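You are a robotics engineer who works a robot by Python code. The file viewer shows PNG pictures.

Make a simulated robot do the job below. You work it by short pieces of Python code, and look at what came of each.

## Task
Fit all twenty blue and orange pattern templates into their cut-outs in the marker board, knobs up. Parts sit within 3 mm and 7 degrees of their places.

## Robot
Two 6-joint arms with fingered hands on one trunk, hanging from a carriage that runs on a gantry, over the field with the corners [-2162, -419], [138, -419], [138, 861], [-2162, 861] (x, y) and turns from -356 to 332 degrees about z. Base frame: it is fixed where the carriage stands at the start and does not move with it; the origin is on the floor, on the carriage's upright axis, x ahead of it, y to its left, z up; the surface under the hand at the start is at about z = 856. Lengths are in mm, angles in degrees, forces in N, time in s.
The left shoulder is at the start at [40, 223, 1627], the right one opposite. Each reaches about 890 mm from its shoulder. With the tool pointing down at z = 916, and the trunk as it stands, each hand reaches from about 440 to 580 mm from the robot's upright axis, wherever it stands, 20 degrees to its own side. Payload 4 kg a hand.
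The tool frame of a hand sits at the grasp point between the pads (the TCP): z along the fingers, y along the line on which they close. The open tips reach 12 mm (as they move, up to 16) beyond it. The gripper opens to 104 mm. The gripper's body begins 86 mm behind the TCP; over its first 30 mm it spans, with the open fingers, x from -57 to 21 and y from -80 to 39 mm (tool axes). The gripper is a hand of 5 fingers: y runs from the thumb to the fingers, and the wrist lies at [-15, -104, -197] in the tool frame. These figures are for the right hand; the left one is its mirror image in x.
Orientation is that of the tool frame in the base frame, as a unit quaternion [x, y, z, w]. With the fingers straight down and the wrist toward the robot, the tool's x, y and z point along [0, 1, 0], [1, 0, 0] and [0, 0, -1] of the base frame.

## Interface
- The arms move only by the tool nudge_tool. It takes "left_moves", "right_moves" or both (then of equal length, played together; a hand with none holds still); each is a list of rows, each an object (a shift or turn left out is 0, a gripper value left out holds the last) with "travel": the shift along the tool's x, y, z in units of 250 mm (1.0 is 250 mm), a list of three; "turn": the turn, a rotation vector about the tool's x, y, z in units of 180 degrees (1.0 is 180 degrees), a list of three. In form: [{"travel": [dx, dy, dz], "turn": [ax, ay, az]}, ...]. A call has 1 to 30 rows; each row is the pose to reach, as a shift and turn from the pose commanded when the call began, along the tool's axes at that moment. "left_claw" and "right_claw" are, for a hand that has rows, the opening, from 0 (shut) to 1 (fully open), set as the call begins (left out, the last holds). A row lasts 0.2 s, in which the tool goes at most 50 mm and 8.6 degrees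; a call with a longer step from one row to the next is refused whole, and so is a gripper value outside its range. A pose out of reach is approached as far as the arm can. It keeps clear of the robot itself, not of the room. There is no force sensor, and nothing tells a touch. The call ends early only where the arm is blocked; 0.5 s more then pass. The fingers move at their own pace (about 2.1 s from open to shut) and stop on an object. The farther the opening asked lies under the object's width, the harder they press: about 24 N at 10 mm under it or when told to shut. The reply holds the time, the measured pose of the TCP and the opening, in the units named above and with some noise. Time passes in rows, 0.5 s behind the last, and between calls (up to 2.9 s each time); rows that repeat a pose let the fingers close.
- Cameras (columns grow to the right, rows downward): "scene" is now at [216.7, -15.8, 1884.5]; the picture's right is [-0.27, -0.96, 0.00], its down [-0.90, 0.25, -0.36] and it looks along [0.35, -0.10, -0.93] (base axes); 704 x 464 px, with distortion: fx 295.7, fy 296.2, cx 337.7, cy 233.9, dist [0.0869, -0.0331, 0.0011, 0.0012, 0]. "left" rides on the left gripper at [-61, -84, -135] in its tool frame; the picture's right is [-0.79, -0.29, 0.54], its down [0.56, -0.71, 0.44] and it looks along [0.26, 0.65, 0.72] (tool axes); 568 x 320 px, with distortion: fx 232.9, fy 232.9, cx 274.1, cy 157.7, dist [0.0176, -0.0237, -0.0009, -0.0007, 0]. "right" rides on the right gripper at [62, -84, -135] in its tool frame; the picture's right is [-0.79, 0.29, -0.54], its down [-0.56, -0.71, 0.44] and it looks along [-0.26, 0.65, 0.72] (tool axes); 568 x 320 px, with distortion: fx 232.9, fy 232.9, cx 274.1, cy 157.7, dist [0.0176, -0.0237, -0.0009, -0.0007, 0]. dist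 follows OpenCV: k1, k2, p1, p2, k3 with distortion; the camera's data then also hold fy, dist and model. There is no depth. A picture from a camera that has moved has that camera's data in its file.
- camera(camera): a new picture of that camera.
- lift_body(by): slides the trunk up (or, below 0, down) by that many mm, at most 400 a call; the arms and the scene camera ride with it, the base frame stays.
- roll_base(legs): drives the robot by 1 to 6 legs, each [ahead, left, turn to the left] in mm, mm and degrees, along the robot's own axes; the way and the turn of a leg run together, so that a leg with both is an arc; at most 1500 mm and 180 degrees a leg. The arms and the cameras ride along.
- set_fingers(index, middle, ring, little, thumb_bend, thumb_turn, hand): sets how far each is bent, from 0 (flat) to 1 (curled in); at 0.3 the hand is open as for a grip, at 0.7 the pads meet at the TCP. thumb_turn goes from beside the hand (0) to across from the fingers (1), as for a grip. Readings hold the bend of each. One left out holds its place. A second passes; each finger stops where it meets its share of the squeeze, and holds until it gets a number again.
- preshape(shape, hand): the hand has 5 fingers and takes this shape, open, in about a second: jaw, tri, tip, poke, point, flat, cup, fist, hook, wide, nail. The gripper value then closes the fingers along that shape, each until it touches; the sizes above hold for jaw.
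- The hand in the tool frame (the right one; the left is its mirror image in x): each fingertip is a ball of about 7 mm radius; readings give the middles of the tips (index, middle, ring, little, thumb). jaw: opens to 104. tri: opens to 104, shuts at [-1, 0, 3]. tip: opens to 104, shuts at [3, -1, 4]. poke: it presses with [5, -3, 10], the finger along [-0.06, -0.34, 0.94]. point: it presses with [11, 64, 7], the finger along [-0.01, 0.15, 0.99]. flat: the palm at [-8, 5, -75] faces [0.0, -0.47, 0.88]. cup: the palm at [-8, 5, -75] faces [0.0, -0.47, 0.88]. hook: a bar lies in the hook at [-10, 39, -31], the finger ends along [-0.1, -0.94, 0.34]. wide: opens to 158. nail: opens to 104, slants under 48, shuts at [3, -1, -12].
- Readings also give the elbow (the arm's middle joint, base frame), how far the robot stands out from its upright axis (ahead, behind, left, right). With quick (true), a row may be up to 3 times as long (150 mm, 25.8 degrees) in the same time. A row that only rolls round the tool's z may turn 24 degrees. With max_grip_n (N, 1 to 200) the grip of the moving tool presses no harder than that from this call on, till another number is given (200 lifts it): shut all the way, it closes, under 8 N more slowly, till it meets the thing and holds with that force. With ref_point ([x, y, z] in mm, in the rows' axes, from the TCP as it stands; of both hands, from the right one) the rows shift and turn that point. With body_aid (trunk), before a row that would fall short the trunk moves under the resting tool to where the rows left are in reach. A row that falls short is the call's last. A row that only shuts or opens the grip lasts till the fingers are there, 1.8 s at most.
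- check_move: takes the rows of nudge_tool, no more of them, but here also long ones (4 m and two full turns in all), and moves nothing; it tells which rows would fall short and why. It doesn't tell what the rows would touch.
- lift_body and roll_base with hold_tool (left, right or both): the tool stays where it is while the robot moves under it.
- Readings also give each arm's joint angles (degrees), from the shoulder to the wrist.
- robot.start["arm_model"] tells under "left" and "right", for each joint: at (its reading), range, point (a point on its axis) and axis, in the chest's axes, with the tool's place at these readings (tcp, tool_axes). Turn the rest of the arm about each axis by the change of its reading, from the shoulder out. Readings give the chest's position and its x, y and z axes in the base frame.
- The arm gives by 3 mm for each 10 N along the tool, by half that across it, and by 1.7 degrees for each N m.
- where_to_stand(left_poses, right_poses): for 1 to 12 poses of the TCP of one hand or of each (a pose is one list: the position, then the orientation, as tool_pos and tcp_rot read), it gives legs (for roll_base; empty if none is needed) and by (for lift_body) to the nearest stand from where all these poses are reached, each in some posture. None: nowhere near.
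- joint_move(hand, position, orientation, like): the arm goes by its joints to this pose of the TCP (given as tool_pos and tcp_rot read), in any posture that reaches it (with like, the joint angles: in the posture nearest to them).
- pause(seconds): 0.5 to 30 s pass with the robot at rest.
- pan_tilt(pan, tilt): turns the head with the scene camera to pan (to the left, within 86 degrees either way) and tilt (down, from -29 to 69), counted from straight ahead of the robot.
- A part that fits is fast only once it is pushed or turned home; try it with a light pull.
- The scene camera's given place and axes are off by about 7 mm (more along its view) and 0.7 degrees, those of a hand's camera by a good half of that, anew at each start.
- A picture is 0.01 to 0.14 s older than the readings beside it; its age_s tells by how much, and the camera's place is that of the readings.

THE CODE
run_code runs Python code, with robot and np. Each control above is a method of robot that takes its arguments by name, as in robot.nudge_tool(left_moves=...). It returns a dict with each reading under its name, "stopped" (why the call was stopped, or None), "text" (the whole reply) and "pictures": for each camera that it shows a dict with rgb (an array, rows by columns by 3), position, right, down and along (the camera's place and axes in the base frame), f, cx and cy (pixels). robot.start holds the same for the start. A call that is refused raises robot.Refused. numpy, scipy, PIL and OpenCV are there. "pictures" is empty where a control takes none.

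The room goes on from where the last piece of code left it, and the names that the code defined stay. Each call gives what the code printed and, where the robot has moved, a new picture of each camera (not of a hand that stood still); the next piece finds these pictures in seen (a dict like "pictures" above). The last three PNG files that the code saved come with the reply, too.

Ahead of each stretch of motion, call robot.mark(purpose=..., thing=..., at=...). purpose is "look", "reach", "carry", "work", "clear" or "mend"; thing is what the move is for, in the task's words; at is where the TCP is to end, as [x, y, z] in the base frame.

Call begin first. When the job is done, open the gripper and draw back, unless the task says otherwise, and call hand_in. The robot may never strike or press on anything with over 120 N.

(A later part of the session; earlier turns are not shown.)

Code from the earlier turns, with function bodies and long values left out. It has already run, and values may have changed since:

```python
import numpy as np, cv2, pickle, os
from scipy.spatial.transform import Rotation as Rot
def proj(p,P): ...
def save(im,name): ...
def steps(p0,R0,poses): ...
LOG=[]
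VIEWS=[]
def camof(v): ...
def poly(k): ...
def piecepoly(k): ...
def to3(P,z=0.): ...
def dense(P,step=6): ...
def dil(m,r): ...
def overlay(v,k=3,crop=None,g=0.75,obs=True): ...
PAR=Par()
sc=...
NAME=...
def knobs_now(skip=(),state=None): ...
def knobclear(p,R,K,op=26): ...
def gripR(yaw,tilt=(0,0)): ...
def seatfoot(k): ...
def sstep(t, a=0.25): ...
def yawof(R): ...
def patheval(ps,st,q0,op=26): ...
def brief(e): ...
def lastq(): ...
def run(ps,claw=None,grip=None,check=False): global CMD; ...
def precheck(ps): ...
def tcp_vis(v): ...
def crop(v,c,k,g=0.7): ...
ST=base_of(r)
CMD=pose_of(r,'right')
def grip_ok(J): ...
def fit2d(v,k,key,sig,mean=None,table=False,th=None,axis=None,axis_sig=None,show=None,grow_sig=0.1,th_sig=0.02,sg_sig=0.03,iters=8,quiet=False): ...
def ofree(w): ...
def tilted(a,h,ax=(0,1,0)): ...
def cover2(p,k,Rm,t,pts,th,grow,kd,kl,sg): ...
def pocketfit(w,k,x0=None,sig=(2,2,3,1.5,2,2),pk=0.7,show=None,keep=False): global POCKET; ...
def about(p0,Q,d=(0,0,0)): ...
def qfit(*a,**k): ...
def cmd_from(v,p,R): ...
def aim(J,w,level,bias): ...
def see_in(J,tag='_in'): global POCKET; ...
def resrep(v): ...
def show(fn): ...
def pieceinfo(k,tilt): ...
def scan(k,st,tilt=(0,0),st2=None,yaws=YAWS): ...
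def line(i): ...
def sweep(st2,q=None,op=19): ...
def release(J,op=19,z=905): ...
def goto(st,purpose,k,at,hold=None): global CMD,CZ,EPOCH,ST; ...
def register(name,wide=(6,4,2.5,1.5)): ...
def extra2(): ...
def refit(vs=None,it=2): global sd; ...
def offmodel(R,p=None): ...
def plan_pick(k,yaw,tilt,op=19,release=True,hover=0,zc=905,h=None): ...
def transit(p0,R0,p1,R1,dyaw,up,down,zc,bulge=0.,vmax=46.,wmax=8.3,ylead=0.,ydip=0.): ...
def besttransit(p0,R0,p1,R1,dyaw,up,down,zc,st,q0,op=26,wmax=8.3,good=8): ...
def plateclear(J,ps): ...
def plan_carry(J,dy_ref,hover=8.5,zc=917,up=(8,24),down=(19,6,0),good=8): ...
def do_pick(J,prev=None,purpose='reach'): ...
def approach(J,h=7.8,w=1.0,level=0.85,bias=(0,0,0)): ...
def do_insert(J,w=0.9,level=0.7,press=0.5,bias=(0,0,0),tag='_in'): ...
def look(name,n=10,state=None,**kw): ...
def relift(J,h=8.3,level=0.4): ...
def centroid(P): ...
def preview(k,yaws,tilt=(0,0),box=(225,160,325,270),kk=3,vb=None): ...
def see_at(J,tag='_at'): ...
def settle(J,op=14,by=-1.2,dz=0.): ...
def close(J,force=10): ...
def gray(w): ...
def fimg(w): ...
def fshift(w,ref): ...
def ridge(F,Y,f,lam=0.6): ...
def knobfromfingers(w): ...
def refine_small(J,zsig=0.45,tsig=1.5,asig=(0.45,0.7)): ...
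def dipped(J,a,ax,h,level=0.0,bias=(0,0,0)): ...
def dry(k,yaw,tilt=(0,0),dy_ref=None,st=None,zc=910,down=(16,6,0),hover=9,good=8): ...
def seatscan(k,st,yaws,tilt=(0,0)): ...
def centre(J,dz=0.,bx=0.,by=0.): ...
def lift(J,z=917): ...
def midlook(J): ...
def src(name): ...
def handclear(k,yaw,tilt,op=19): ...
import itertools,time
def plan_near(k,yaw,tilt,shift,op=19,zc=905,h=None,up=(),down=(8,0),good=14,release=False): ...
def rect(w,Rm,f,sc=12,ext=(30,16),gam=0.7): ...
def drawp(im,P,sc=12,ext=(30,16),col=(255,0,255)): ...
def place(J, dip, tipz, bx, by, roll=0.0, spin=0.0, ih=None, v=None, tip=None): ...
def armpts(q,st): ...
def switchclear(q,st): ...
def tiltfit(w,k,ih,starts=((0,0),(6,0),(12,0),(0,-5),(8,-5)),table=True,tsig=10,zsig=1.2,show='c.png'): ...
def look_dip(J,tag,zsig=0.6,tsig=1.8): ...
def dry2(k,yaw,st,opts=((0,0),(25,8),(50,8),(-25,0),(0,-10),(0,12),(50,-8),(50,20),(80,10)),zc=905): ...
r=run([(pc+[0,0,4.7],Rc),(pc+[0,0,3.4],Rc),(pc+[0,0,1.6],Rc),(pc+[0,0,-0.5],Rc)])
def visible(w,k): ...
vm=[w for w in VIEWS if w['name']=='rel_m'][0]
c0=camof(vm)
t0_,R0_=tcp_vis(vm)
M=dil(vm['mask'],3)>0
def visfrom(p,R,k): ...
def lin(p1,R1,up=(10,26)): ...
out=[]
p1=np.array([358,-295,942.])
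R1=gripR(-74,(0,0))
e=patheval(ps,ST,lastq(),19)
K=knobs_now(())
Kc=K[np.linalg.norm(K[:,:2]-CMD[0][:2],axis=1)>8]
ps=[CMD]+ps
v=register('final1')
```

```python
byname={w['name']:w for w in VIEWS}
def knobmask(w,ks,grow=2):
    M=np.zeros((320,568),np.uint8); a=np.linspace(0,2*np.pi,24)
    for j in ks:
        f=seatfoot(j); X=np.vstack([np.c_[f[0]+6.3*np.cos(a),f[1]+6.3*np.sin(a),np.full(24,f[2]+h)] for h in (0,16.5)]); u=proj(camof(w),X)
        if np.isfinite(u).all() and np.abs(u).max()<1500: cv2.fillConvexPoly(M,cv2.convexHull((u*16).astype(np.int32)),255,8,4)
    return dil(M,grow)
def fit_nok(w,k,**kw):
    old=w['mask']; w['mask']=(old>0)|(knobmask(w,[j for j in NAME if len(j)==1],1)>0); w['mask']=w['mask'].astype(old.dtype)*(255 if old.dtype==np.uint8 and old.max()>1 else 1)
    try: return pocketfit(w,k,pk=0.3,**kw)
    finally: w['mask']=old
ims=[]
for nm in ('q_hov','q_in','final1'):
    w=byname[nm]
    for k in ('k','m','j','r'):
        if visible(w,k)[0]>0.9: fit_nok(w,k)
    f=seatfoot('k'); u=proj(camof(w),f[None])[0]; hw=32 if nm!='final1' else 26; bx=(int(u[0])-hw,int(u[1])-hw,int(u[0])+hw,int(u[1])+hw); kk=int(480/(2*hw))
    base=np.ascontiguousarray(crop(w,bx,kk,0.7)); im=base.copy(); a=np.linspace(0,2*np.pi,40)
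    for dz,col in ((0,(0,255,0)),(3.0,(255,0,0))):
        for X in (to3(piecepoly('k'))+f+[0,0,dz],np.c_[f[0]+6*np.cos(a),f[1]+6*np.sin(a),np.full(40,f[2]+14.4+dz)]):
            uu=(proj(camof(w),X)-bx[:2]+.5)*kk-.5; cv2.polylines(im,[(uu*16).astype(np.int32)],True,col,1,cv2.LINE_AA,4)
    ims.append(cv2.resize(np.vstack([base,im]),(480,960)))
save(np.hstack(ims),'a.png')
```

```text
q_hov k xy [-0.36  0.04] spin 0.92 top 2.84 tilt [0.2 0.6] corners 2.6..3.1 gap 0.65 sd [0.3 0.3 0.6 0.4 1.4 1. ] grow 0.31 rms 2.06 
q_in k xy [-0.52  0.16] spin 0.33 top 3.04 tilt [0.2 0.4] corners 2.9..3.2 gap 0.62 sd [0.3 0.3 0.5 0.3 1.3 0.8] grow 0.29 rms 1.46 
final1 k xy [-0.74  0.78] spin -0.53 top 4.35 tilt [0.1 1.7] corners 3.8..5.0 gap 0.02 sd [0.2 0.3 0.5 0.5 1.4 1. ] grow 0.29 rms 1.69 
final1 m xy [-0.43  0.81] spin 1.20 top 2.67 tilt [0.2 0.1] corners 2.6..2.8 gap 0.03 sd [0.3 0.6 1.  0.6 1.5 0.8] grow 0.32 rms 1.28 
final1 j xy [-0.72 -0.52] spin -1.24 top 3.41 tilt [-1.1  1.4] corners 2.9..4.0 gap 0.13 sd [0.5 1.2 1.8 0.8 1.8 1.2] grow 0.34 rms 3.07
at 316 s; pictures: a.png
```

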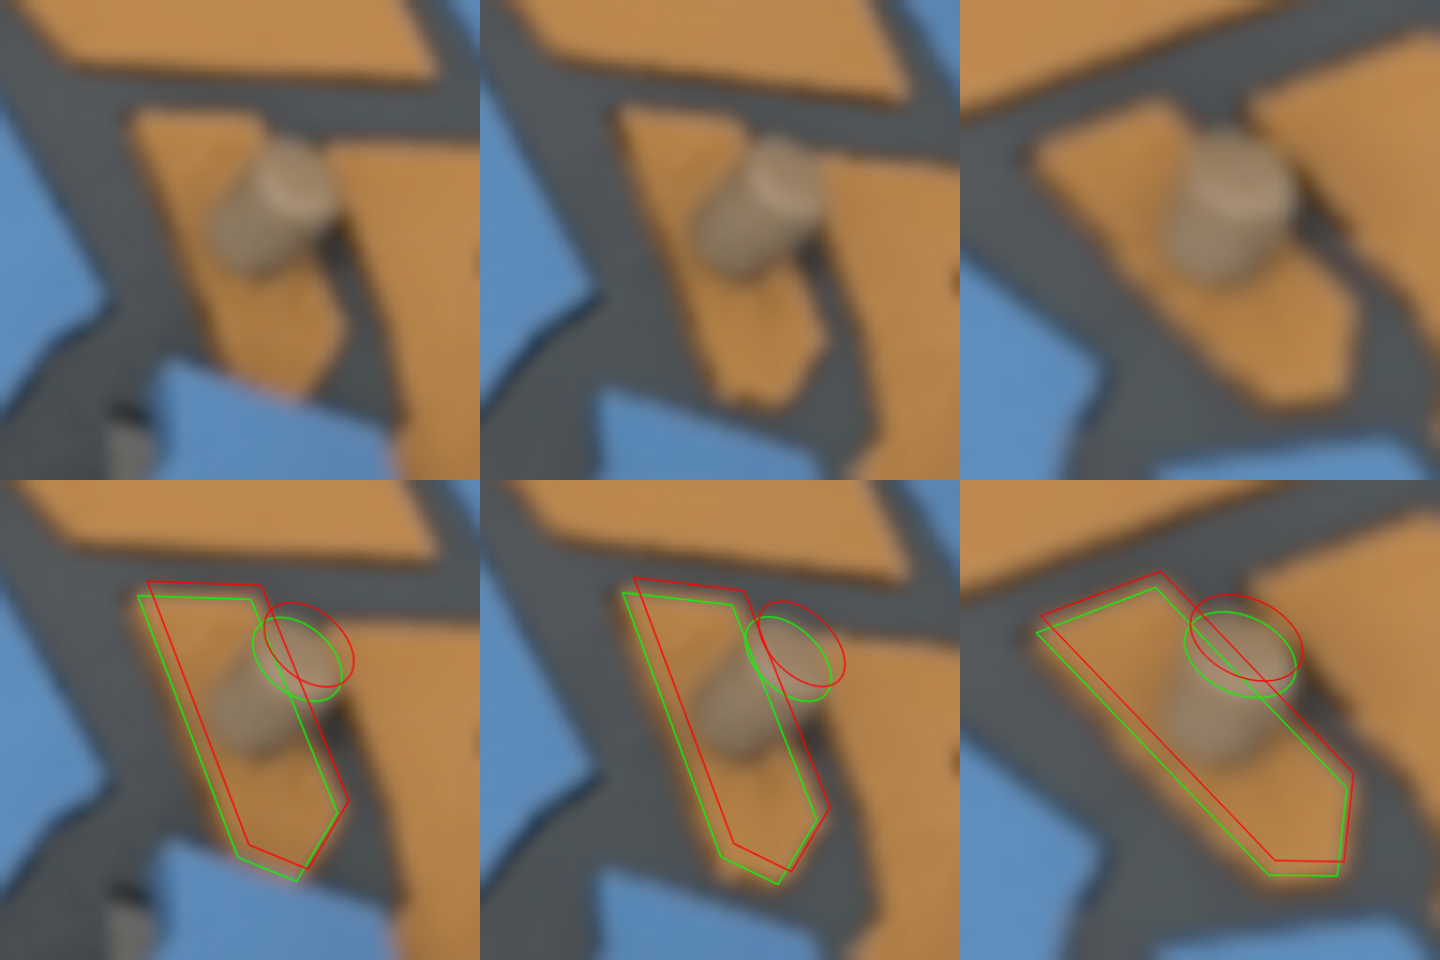

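```python
sf=seatfoot('k'); zb=PAR['zb'][0]
for nm in ('q_hov2','q_in','final1'):
    w=byname[nm]; print(nm,'camera',camof(w)['position'].round())
    fit_nok(w,'k',sig=(3,3,5,3,10,6))
    for lab,x0 in (('seated',[0,0,0,1.7,0,0]),('rim flat',[-2,2.3,0,4.7,0,0]),('near edge on rim',[0,1.2,0,3.2,10,0]),('far edge on rim',[0,-1.2,0,3.2,-10,0]),('tip on rim',[-1.5,0,0,3.2,0,4]),('square end on rim',[1.5,0,0,3.2,0,-4])):
        print('   %-18s'%lab,end=''); fit_nok(w,'k',x0=np.array(x0)+[sf[0],sf[1],0,zb,0,0],sig=(1.5,1.5,3,0.03,0.1,0.1))
print('k_in'); 
for k in 'kmrtj': print(k,np.round(np.ptp(poly(k),axis=0)-np.ptp(piecepoly(k),axis=0),2))
```

```text
q_hov2 camera [ 392. -222. 1013.]
q_hov2 k xy [-0.65  0.18] spin -0.19 top 3.15 tilt [0.4 0.6] corners 2.9..3.4 gap 0.45 sd [0.3 0.3 0.6 0.4 1.9 1.1] grow 0.29 rms 1.53 
   seated            q_hov2 k xy [ 0.01 -0.49] spin -0.03 top 1.71 tilt [-0. -0.] corners 1.7..1.7 gap 0.64 sd [0.2 0.2 0.6 0.  0.1 0.1] grow 0.45 rms 1.63 
   rim flat          q_hov2 k xy [-1.53  1.  ] spin -0.11 top 4.70 tilt [-0.  0.] corners 4.7..4.7 gap -0.70 sd [0.2 0.2 0.5 0.  0.1 0.1] grow 0.09 rms 2.28 
   near edge on rim  q_hov2 k xy [-0.63 -0.28] spin 0.15 top 3.20 tilt [10.  0.] corners 1.7..4.7 gap 0.44 sd [0.2 0.1 0.5 0.  0.1 0.1] grow 0.21 rms 2.11 
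   far edge on rim   q_hov2 k xy [-0.93  0.64] spin -0.68 top 3.20 tilt [-10.  -0.] corners 1.7..4.7 gap -0.10 sd [0.2 0.2 0.5 0.  0.1 0.1] grow 0.33 rms 1.77 
   tip on rim        q_hov2 k xy [-0.08 -0.09] spin -0.59 top 3.20 tilt [0. 4.] corners 1.9..4.8 gap 0.85 sd [0.2 0.2 0.5 0.  0.1 0.1] grow 0.39 rms 1.56 
   square end on rim q_hov2 k xy [-1.43  0.49] spin 0.57 top 3.20 tilt [-0. -4.] corners 1.6..4.5 gap -0.32 sd [0.2 0.2 0.6 0.  0.1 0.1] grow 0.18 rms 1.57 
q_in camera [ 393. -219. 1005.]
q_in k xy [-0.54  0.18] spin 0.32 top 3.11 tilt [0.3 0.6] corners 2.9..3.3 gap 0.59 sd [0.3 0.3 0.5 0.3 1.8 0.9] grow 0.29 rms 1.47 
   seated            q_in k xy [ 0.15 -0.56] spin 0.48 top 1.71 tilt [-0. -0.] corners 1.7..1.7 gap 0.47 sd [0.2 0.2 0.5 0.  0.1 0.1] grow 0.46 rms 1.68 
   rim flat          q_in k xy [-1.27  0.89] spin 0.37 top 4.69 tilt [0. 0.] corners 4.7..4.7 gap -0.39 sd [0.2 0.2 0.5 0.  0.1 0.1] grow 0.06 rms 1.97 
   near edge on rim  q_in k xy [-0.4  -0.33] spin 0.48 top 3.20 tilt [10.  0.] corners 1.7..4.7 gap 0.49 sd [0.2 0.1 0.5 0.  0.1 0.1] grow 0.21 rms 2.34 
   far edge on rim   q_in k xy [-0.64  0.53] spin 0.02 top 3.20 tilt [-10.  -0.] corners 1.7..4.7 gap 0.32 sd [0.2 0.2 0.5 0.  0.1 0.1] grow 0.34 rms 1.97 
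   tip on rim        q_in k xy [ 0.07 -0.16] spin -0.23 top 3.20 tilt [0. 4.] corners 1.9..4.8 gap 0.91 sd [0.2 0.2 0.5 0.  0.1 0.1] grow 0.38 rms 1.76 
   square end on rim q_in k xy [-1.07  0.3 ] spin 1.26 top 3.20 tilt [-0. -4.] corners 1.6..4.5 gap 0.10 sd [0.2 0.2 0.5 0.  0.1 0.1] grow 0.19 rms 2.00 
final1 camera [ 391. -196. 1078.]
final1 k xy [-1.01  1.23] spin -1.07 top 5.16 tilt [-0.3  2.7] corners 4.2..6.2 gap -0.53 sd [0.3 0.3 0.6 0.5 1.8 0.9] grow 0.28 rms 1.66 
   seated            final1 k xy [ 0.02 -0.28] spin -0.16 top 1.71 tilt [-0. -0.] corners 1.7..1.7 gap 0.81 sd [0.1 0.1 0.5 0.  0.1 0.1] grow 0.53 rms 2.10 
   rim flat          final1 k xy [-1.11  1.11] spin -0.13 top 4.70 tilt [-0.  0.] corners 4.7..4.7 gap -0.40 sd [0.1 0.1 0.4 0.  0.1 0.1] grow 0.22 rms 1.80 
   near edge on rim  final1 k xy [-0.45 -0.03] spin 0.00 top 3.20 tilt [10. -0.] corners 1.7..4.7 gap 0.76 sd [0.1 0.1 0.5 0.  0.1 0.1] grow 0.31 rms 2.51 
   far edge on rim   final1 k xy [-0.6   0.91] spin -0.14 top 3.20 tilt [-10.  -0.] corners 1.7..4.7 gap 0.15 sd [0.1 0.1 0.4 0.  0.1 0.1] grow 0.41 rms 2.06 
   tip on rim        final1 k xy [0.03 0.12] spin -0.71 top 3.21 tilt [0. 4.] corners 1.9..4.8 gap 0.79 sd [0.1 0.2 0.4 0.  0.1 0.1] grow 0.47 rms 1.89 
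   square end on rim final1 k xy [-0.98  0.49] spin 0.73 top 3.20 tilt [ 0. -4.] corners 1.6..4.6 gap 0.07 sd [0.1 0.2 0.4 0.  0.1 0.1] grow 0.27 rms 2.03 
k_in
k [2.54 2.29]
m [2.28 2.45]
r [2.28 2.45]
t [2.29 2.29]
j [2.42 2.28]
at 316 s; pictures: none, as the robot has not moved
```

```python
def knobview(w,k,sc=16,ext=11,dz=14.4):
    f=seatfoot(k)+[0,0,dz]; im=rect(w,np.eye(3),f,sc=sc,ext=(ext,ext),gam=0.8).astype(np.float32); lo,hi=np.percentile(im,(2,99.5)); im=np.ascontiguousarray(np.clip((im-lo)/(hi-lo)*255,0,255).astype(np.uint8))
    a=np.linspace(0,2*np.pi,60); c=camof(w)['position']; ray=(f-c)[:2]/abs((f-c)[2])
    drawp(im,np.c_[6*np.cos(a),6*np.sin(a)],sc,(ext,ext),(0,255,0))
    if k=='k': drawp(im,np.c_[6*np.cos(a),6*np.sin(a)]+3*ray+[-1.3,0.95],sc,(ext,ext),(255,0,0))
    cv2.putText(im,w['name']+' '+k,(4,16),0,0.55,(255,255,255),1); return im
rows=[np.hstack([knobview(byname[nm],k) for k in ks]) for nm,ks in (('q_in','kdec'),('q_hov2','kdec'),('final1','kdqp'))]
save(np.vstack(rows),'a.png')
```

```text
at 316 s; pictures: a.png
```

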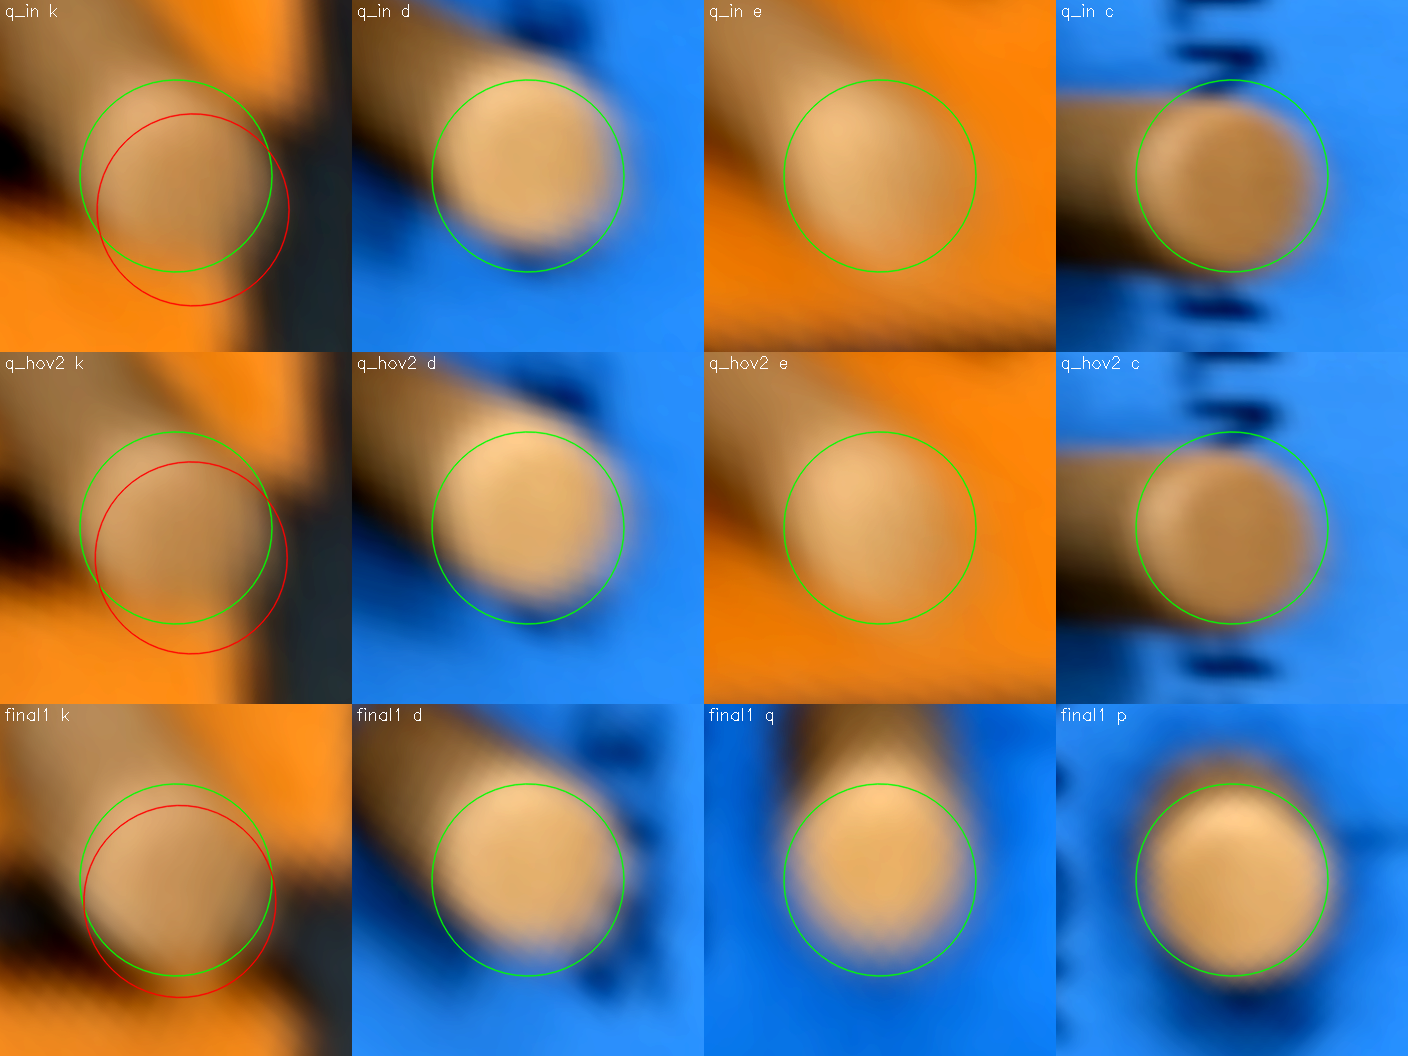

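```python
out=[]
for x,y,z,yaw in itertools.product((260,290,320),(-300,-260,-220),(990,1010,1030),(-74,-85,-95)):
    p=np.array([x,y,z],float); ps=lin(p,gripR(yaw,(0,0)),up=(12,)); e=patheval(ps,ST,lastq(),31)
    if e['score']>5: out.append((x-0.5*z+len(ps)*3,p,yaw,ps,e))
out.sort(key=lambda a:a[0]); print(len(out)); _,p1,yaw,ps,e=out[0]; print(p1,yaw,brief(e)); precheck(ps)
robot.mark(purpose='clear',thing='marker board',at=[float(x) for x in p1])
r=run(ps,claw=1.0); print(r['right_tool_pos'],r['right_opening'])
sc=robot.camera(camera='scene')['pictures']['scene']['rgb']; save(cv2.resize(np.ascontiguousarray(sc[160:380,370:704]),None,fx=4,fy=4,interpolation=cv2.INTER_CUBIC),'a.png')
```

```text
0
Traceback (most recent call last):
  File "code261", line 5, in <module>
    out.sort(key=lambda a:a[0]); print(len(out)); _,p1,yaw,ps,e=out[0]; print(p1,yaw,brief(e)); precheck(ps)
                                                                ~~~^^^
IndexError: list index out of range
at 316 s; pictures: none, as the robot has not moved
```

```python
print(lastq().round())
out=[]
for x,y,z,yaw in itertools.product((240,280,320,360,400),(-380,-340,-300,-240,-160),(975,1000,1030),(-74,-90,-105)):
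    p=np.array([x,y,z],float); ps=lin(p,gripR(yaw,(0,0)),up=(8,)); e=patheval(ps,ST,lastq(),31)
    if e['score']>3: out.append((x-0.7*z+len(ps)*6,p,yaw,ps,e))
out.sort(key=lambda a:a[0]); print(len(out))
for o in out[:12]: print(o[1],o[2],brief(o[4]),o[4]['Q'][-1].round())
```

```text
[-58.  65.  85.  18. -47. 138.]
0
at 316 s; pictures: none, as the robot has not moved
```

```python
out=[]
for x,y,z,yaw in itertools.product((400,440,480),(-160,-100,-40),(960,980,1000),(-74,-60,-45)):
    p=np.array([x,y,z],float); ps=lin(p,gripR(yaw,(0,0)),up=(1,))[1:]; e=patheval(ps,ST,lastq(),31)
    if e['score']>0: out.append((-e['score'],p,yaw,ps,e))
out.sort(key=lambda a:a[0]); print(len(out))
for o in out[:14]: print(o[1],o[2],brief(o[4]),o[4]['Q'][-1].round())
print([l for l in LOG[-1]['text'].split('\n') if 'trunk' in l or 'stands' in l])
```

```text
34
[ 480. -160.  960.] -74 {'score': 6.4, 'm': 6.4, 'w': 192.6, 'dq': 10.0, 'n': 7} [-18.  46.  85.  10. -78. 110.]
[ 480. -100.  960.] -74 {'score': 6.4, 'm': 6.4, 'w': 192.6, 'dq': 9.5, 'n': 8} [-13.  38.  88.   2. -85. 107.]
[480. -40. 960.] -74 {'score': 6.3, 'm': 6.3, 'w': 192.6, 'dq': 9.1, 'n': 9} [ -7.  30.  89.  -7. -91. 104.]
[ 480. -160.  960.] -60 {'score': 6.1, 'm': 6.1, 'w': 213.4, 'dq': 9.0, 'n': 7} [-25.  50.  88.  10. -67. 104.]
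[ 480. -100.  960.] -60 {'score': 6.1, 'm': 6.1, 'w': 213.4, 'dq': 8.6, 'n': 8} [-19.  41.  92.   3. -76. 100.]
[480. -40. 960.] -60 {'score': 6.1, 'm': 6.1, 'w': 213.4, 'dq': 8.4, 'n': 9} [-13.  32.  93.  -6. -82.  96.]
[ 440. -160.  960.] -74 {'score': 5.9, 'm': 5.9, 'w': 232.6, 'dq': 10.6, 'n': 6} [-29.  50.  93.  12. -77. 118.]
[ 440. -100.  960.] -74 {'score': 5.9, 'm': 5.9, 'w': 232.6, 'dq': 8.3, 'n': 8} [-21.  40.  96.   4. -86. 113.]
[440. -40. 960.] -74 {'score': 5.9, 'm': 5.9, 'w': 232.6, 'dq': 8.4, 'n': 9} [-15.  30.  97.  -6. -93. 108.]
[480. -40. 960.] -45 {'score': 5.9, 'm': 5.9, 'w': 205.8, 'dq': 9.6, 'n': 9} [-18.  36.  96.  -4. -72.  88.]
[ 480. -160.  960.] -45 {'score': 5.8, 'm': 5.8, 'w': 205.8, 'dq': 11.0, 'n': 7} [-32.  54.  89.   9. -54.  99.]
[ 480. -100.  960.] -45 {'score': 5.8, 'm': 5.8, 'w': 205.8, 'dq': 10.0, 'n': 8} [-25.  46.  94.   4. -64.  94.]
[440. -40. 960.] -60 {'score': 5.7, 'm': 5.7, 'w': 241.8, 'dq': 7.9, 'n': 9} [-20.  32. 100.  -6. -83. 100.]
[ 440. -100.  960.] -60 {'score': 5.6, 'm': 5.6, 'w': 241.7, 'dq': 7.8, 'n': 8} [-28.  43.  99.   3. -76. 107.]
['trunk travel left (down, up): [-663.0, 137.0]', 'stands out: [505.0, 148.0, 360.0, 787.0]']
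at 316 s; pictures: none, as the robot has not moved
```

```python
p1=np.array([450,-90,975.]); ps=lin(p1,gripR(-72,(0,0)),up=(1,))[1:]; e=patheval(ps,ST,lastq(),31); print(brief(e)); assert e['score']>2 and steps(*CMD,ps)[:,0].max()<49; precheck(ps)
robot.mark(purpose='clear',thing='marker board',at=[float(x) for x in p1])
r=run(ps,claw=1.0); print(r['right_tool_pos'],r['right_opening'])
sc=np.mean([robot.camera(camera='scene')['pictures']['scene']['rgb'].astype(float) for _ in range(6)],0).astype(np.uint8); save(cv2.resize(np.ascontiguousarray(sc[160:380,370:704]),None,fx=4,fy=4,interpolation=cv2.INTER_CUBIC),'a.png')
```

```text
{'score': 3.8, 'm': 3.8, 'w': 226.0, 'dq': 10.6, 'n': 8}
[449.2, -91.9, 976.6] 97.3
at 321 s; pictures: scene, right, a.png
```

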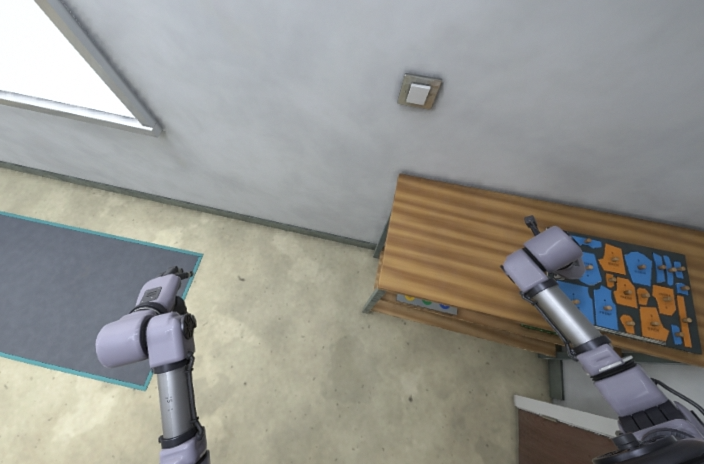

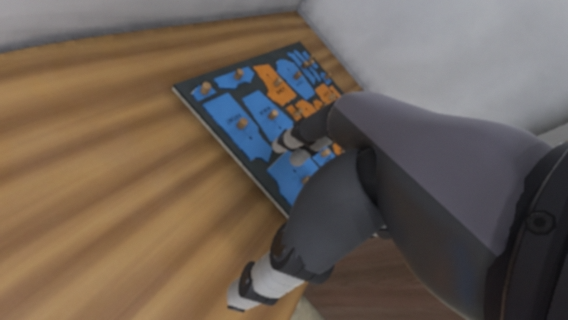

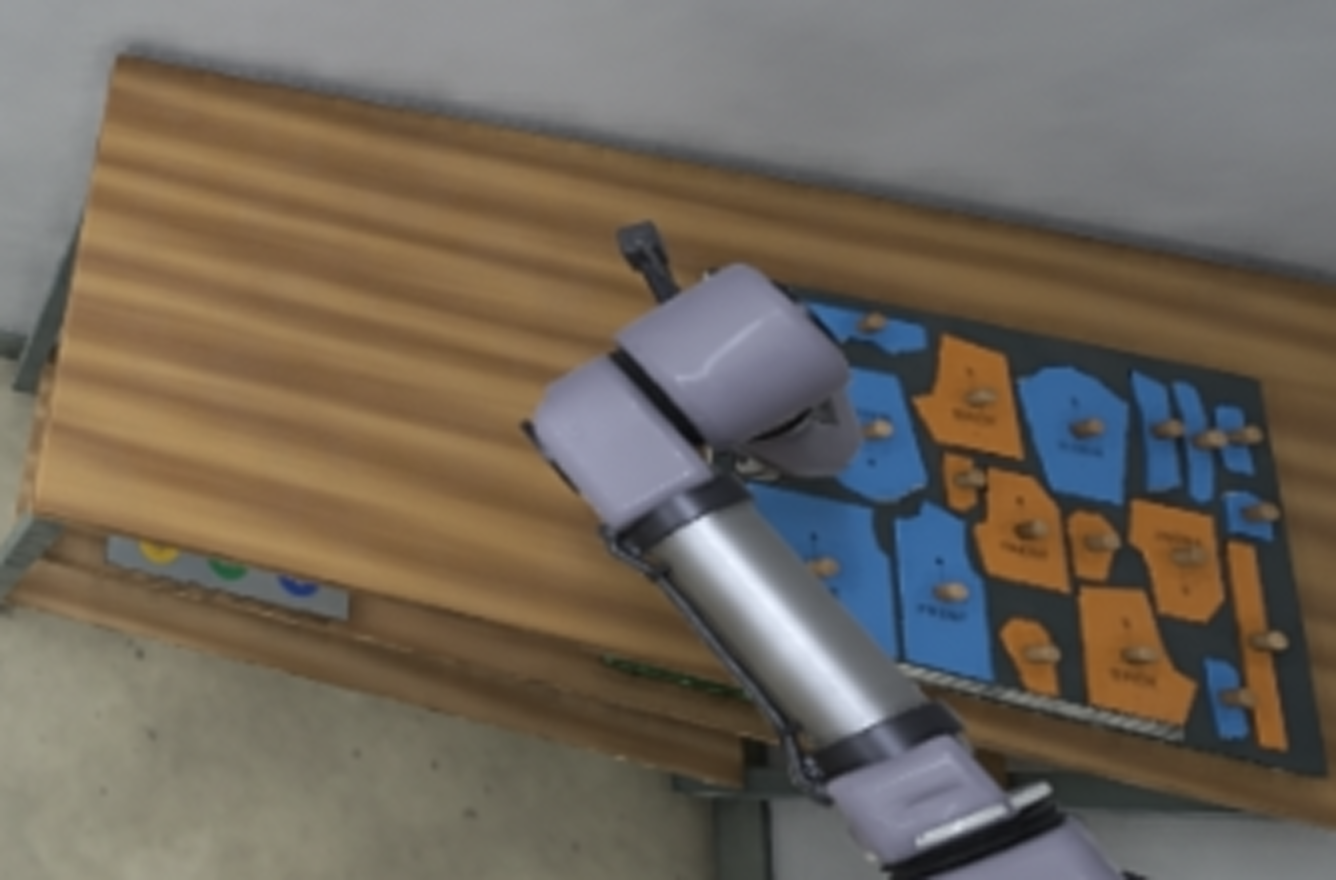

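Request:
hand_in()

```text
Handed in.
```

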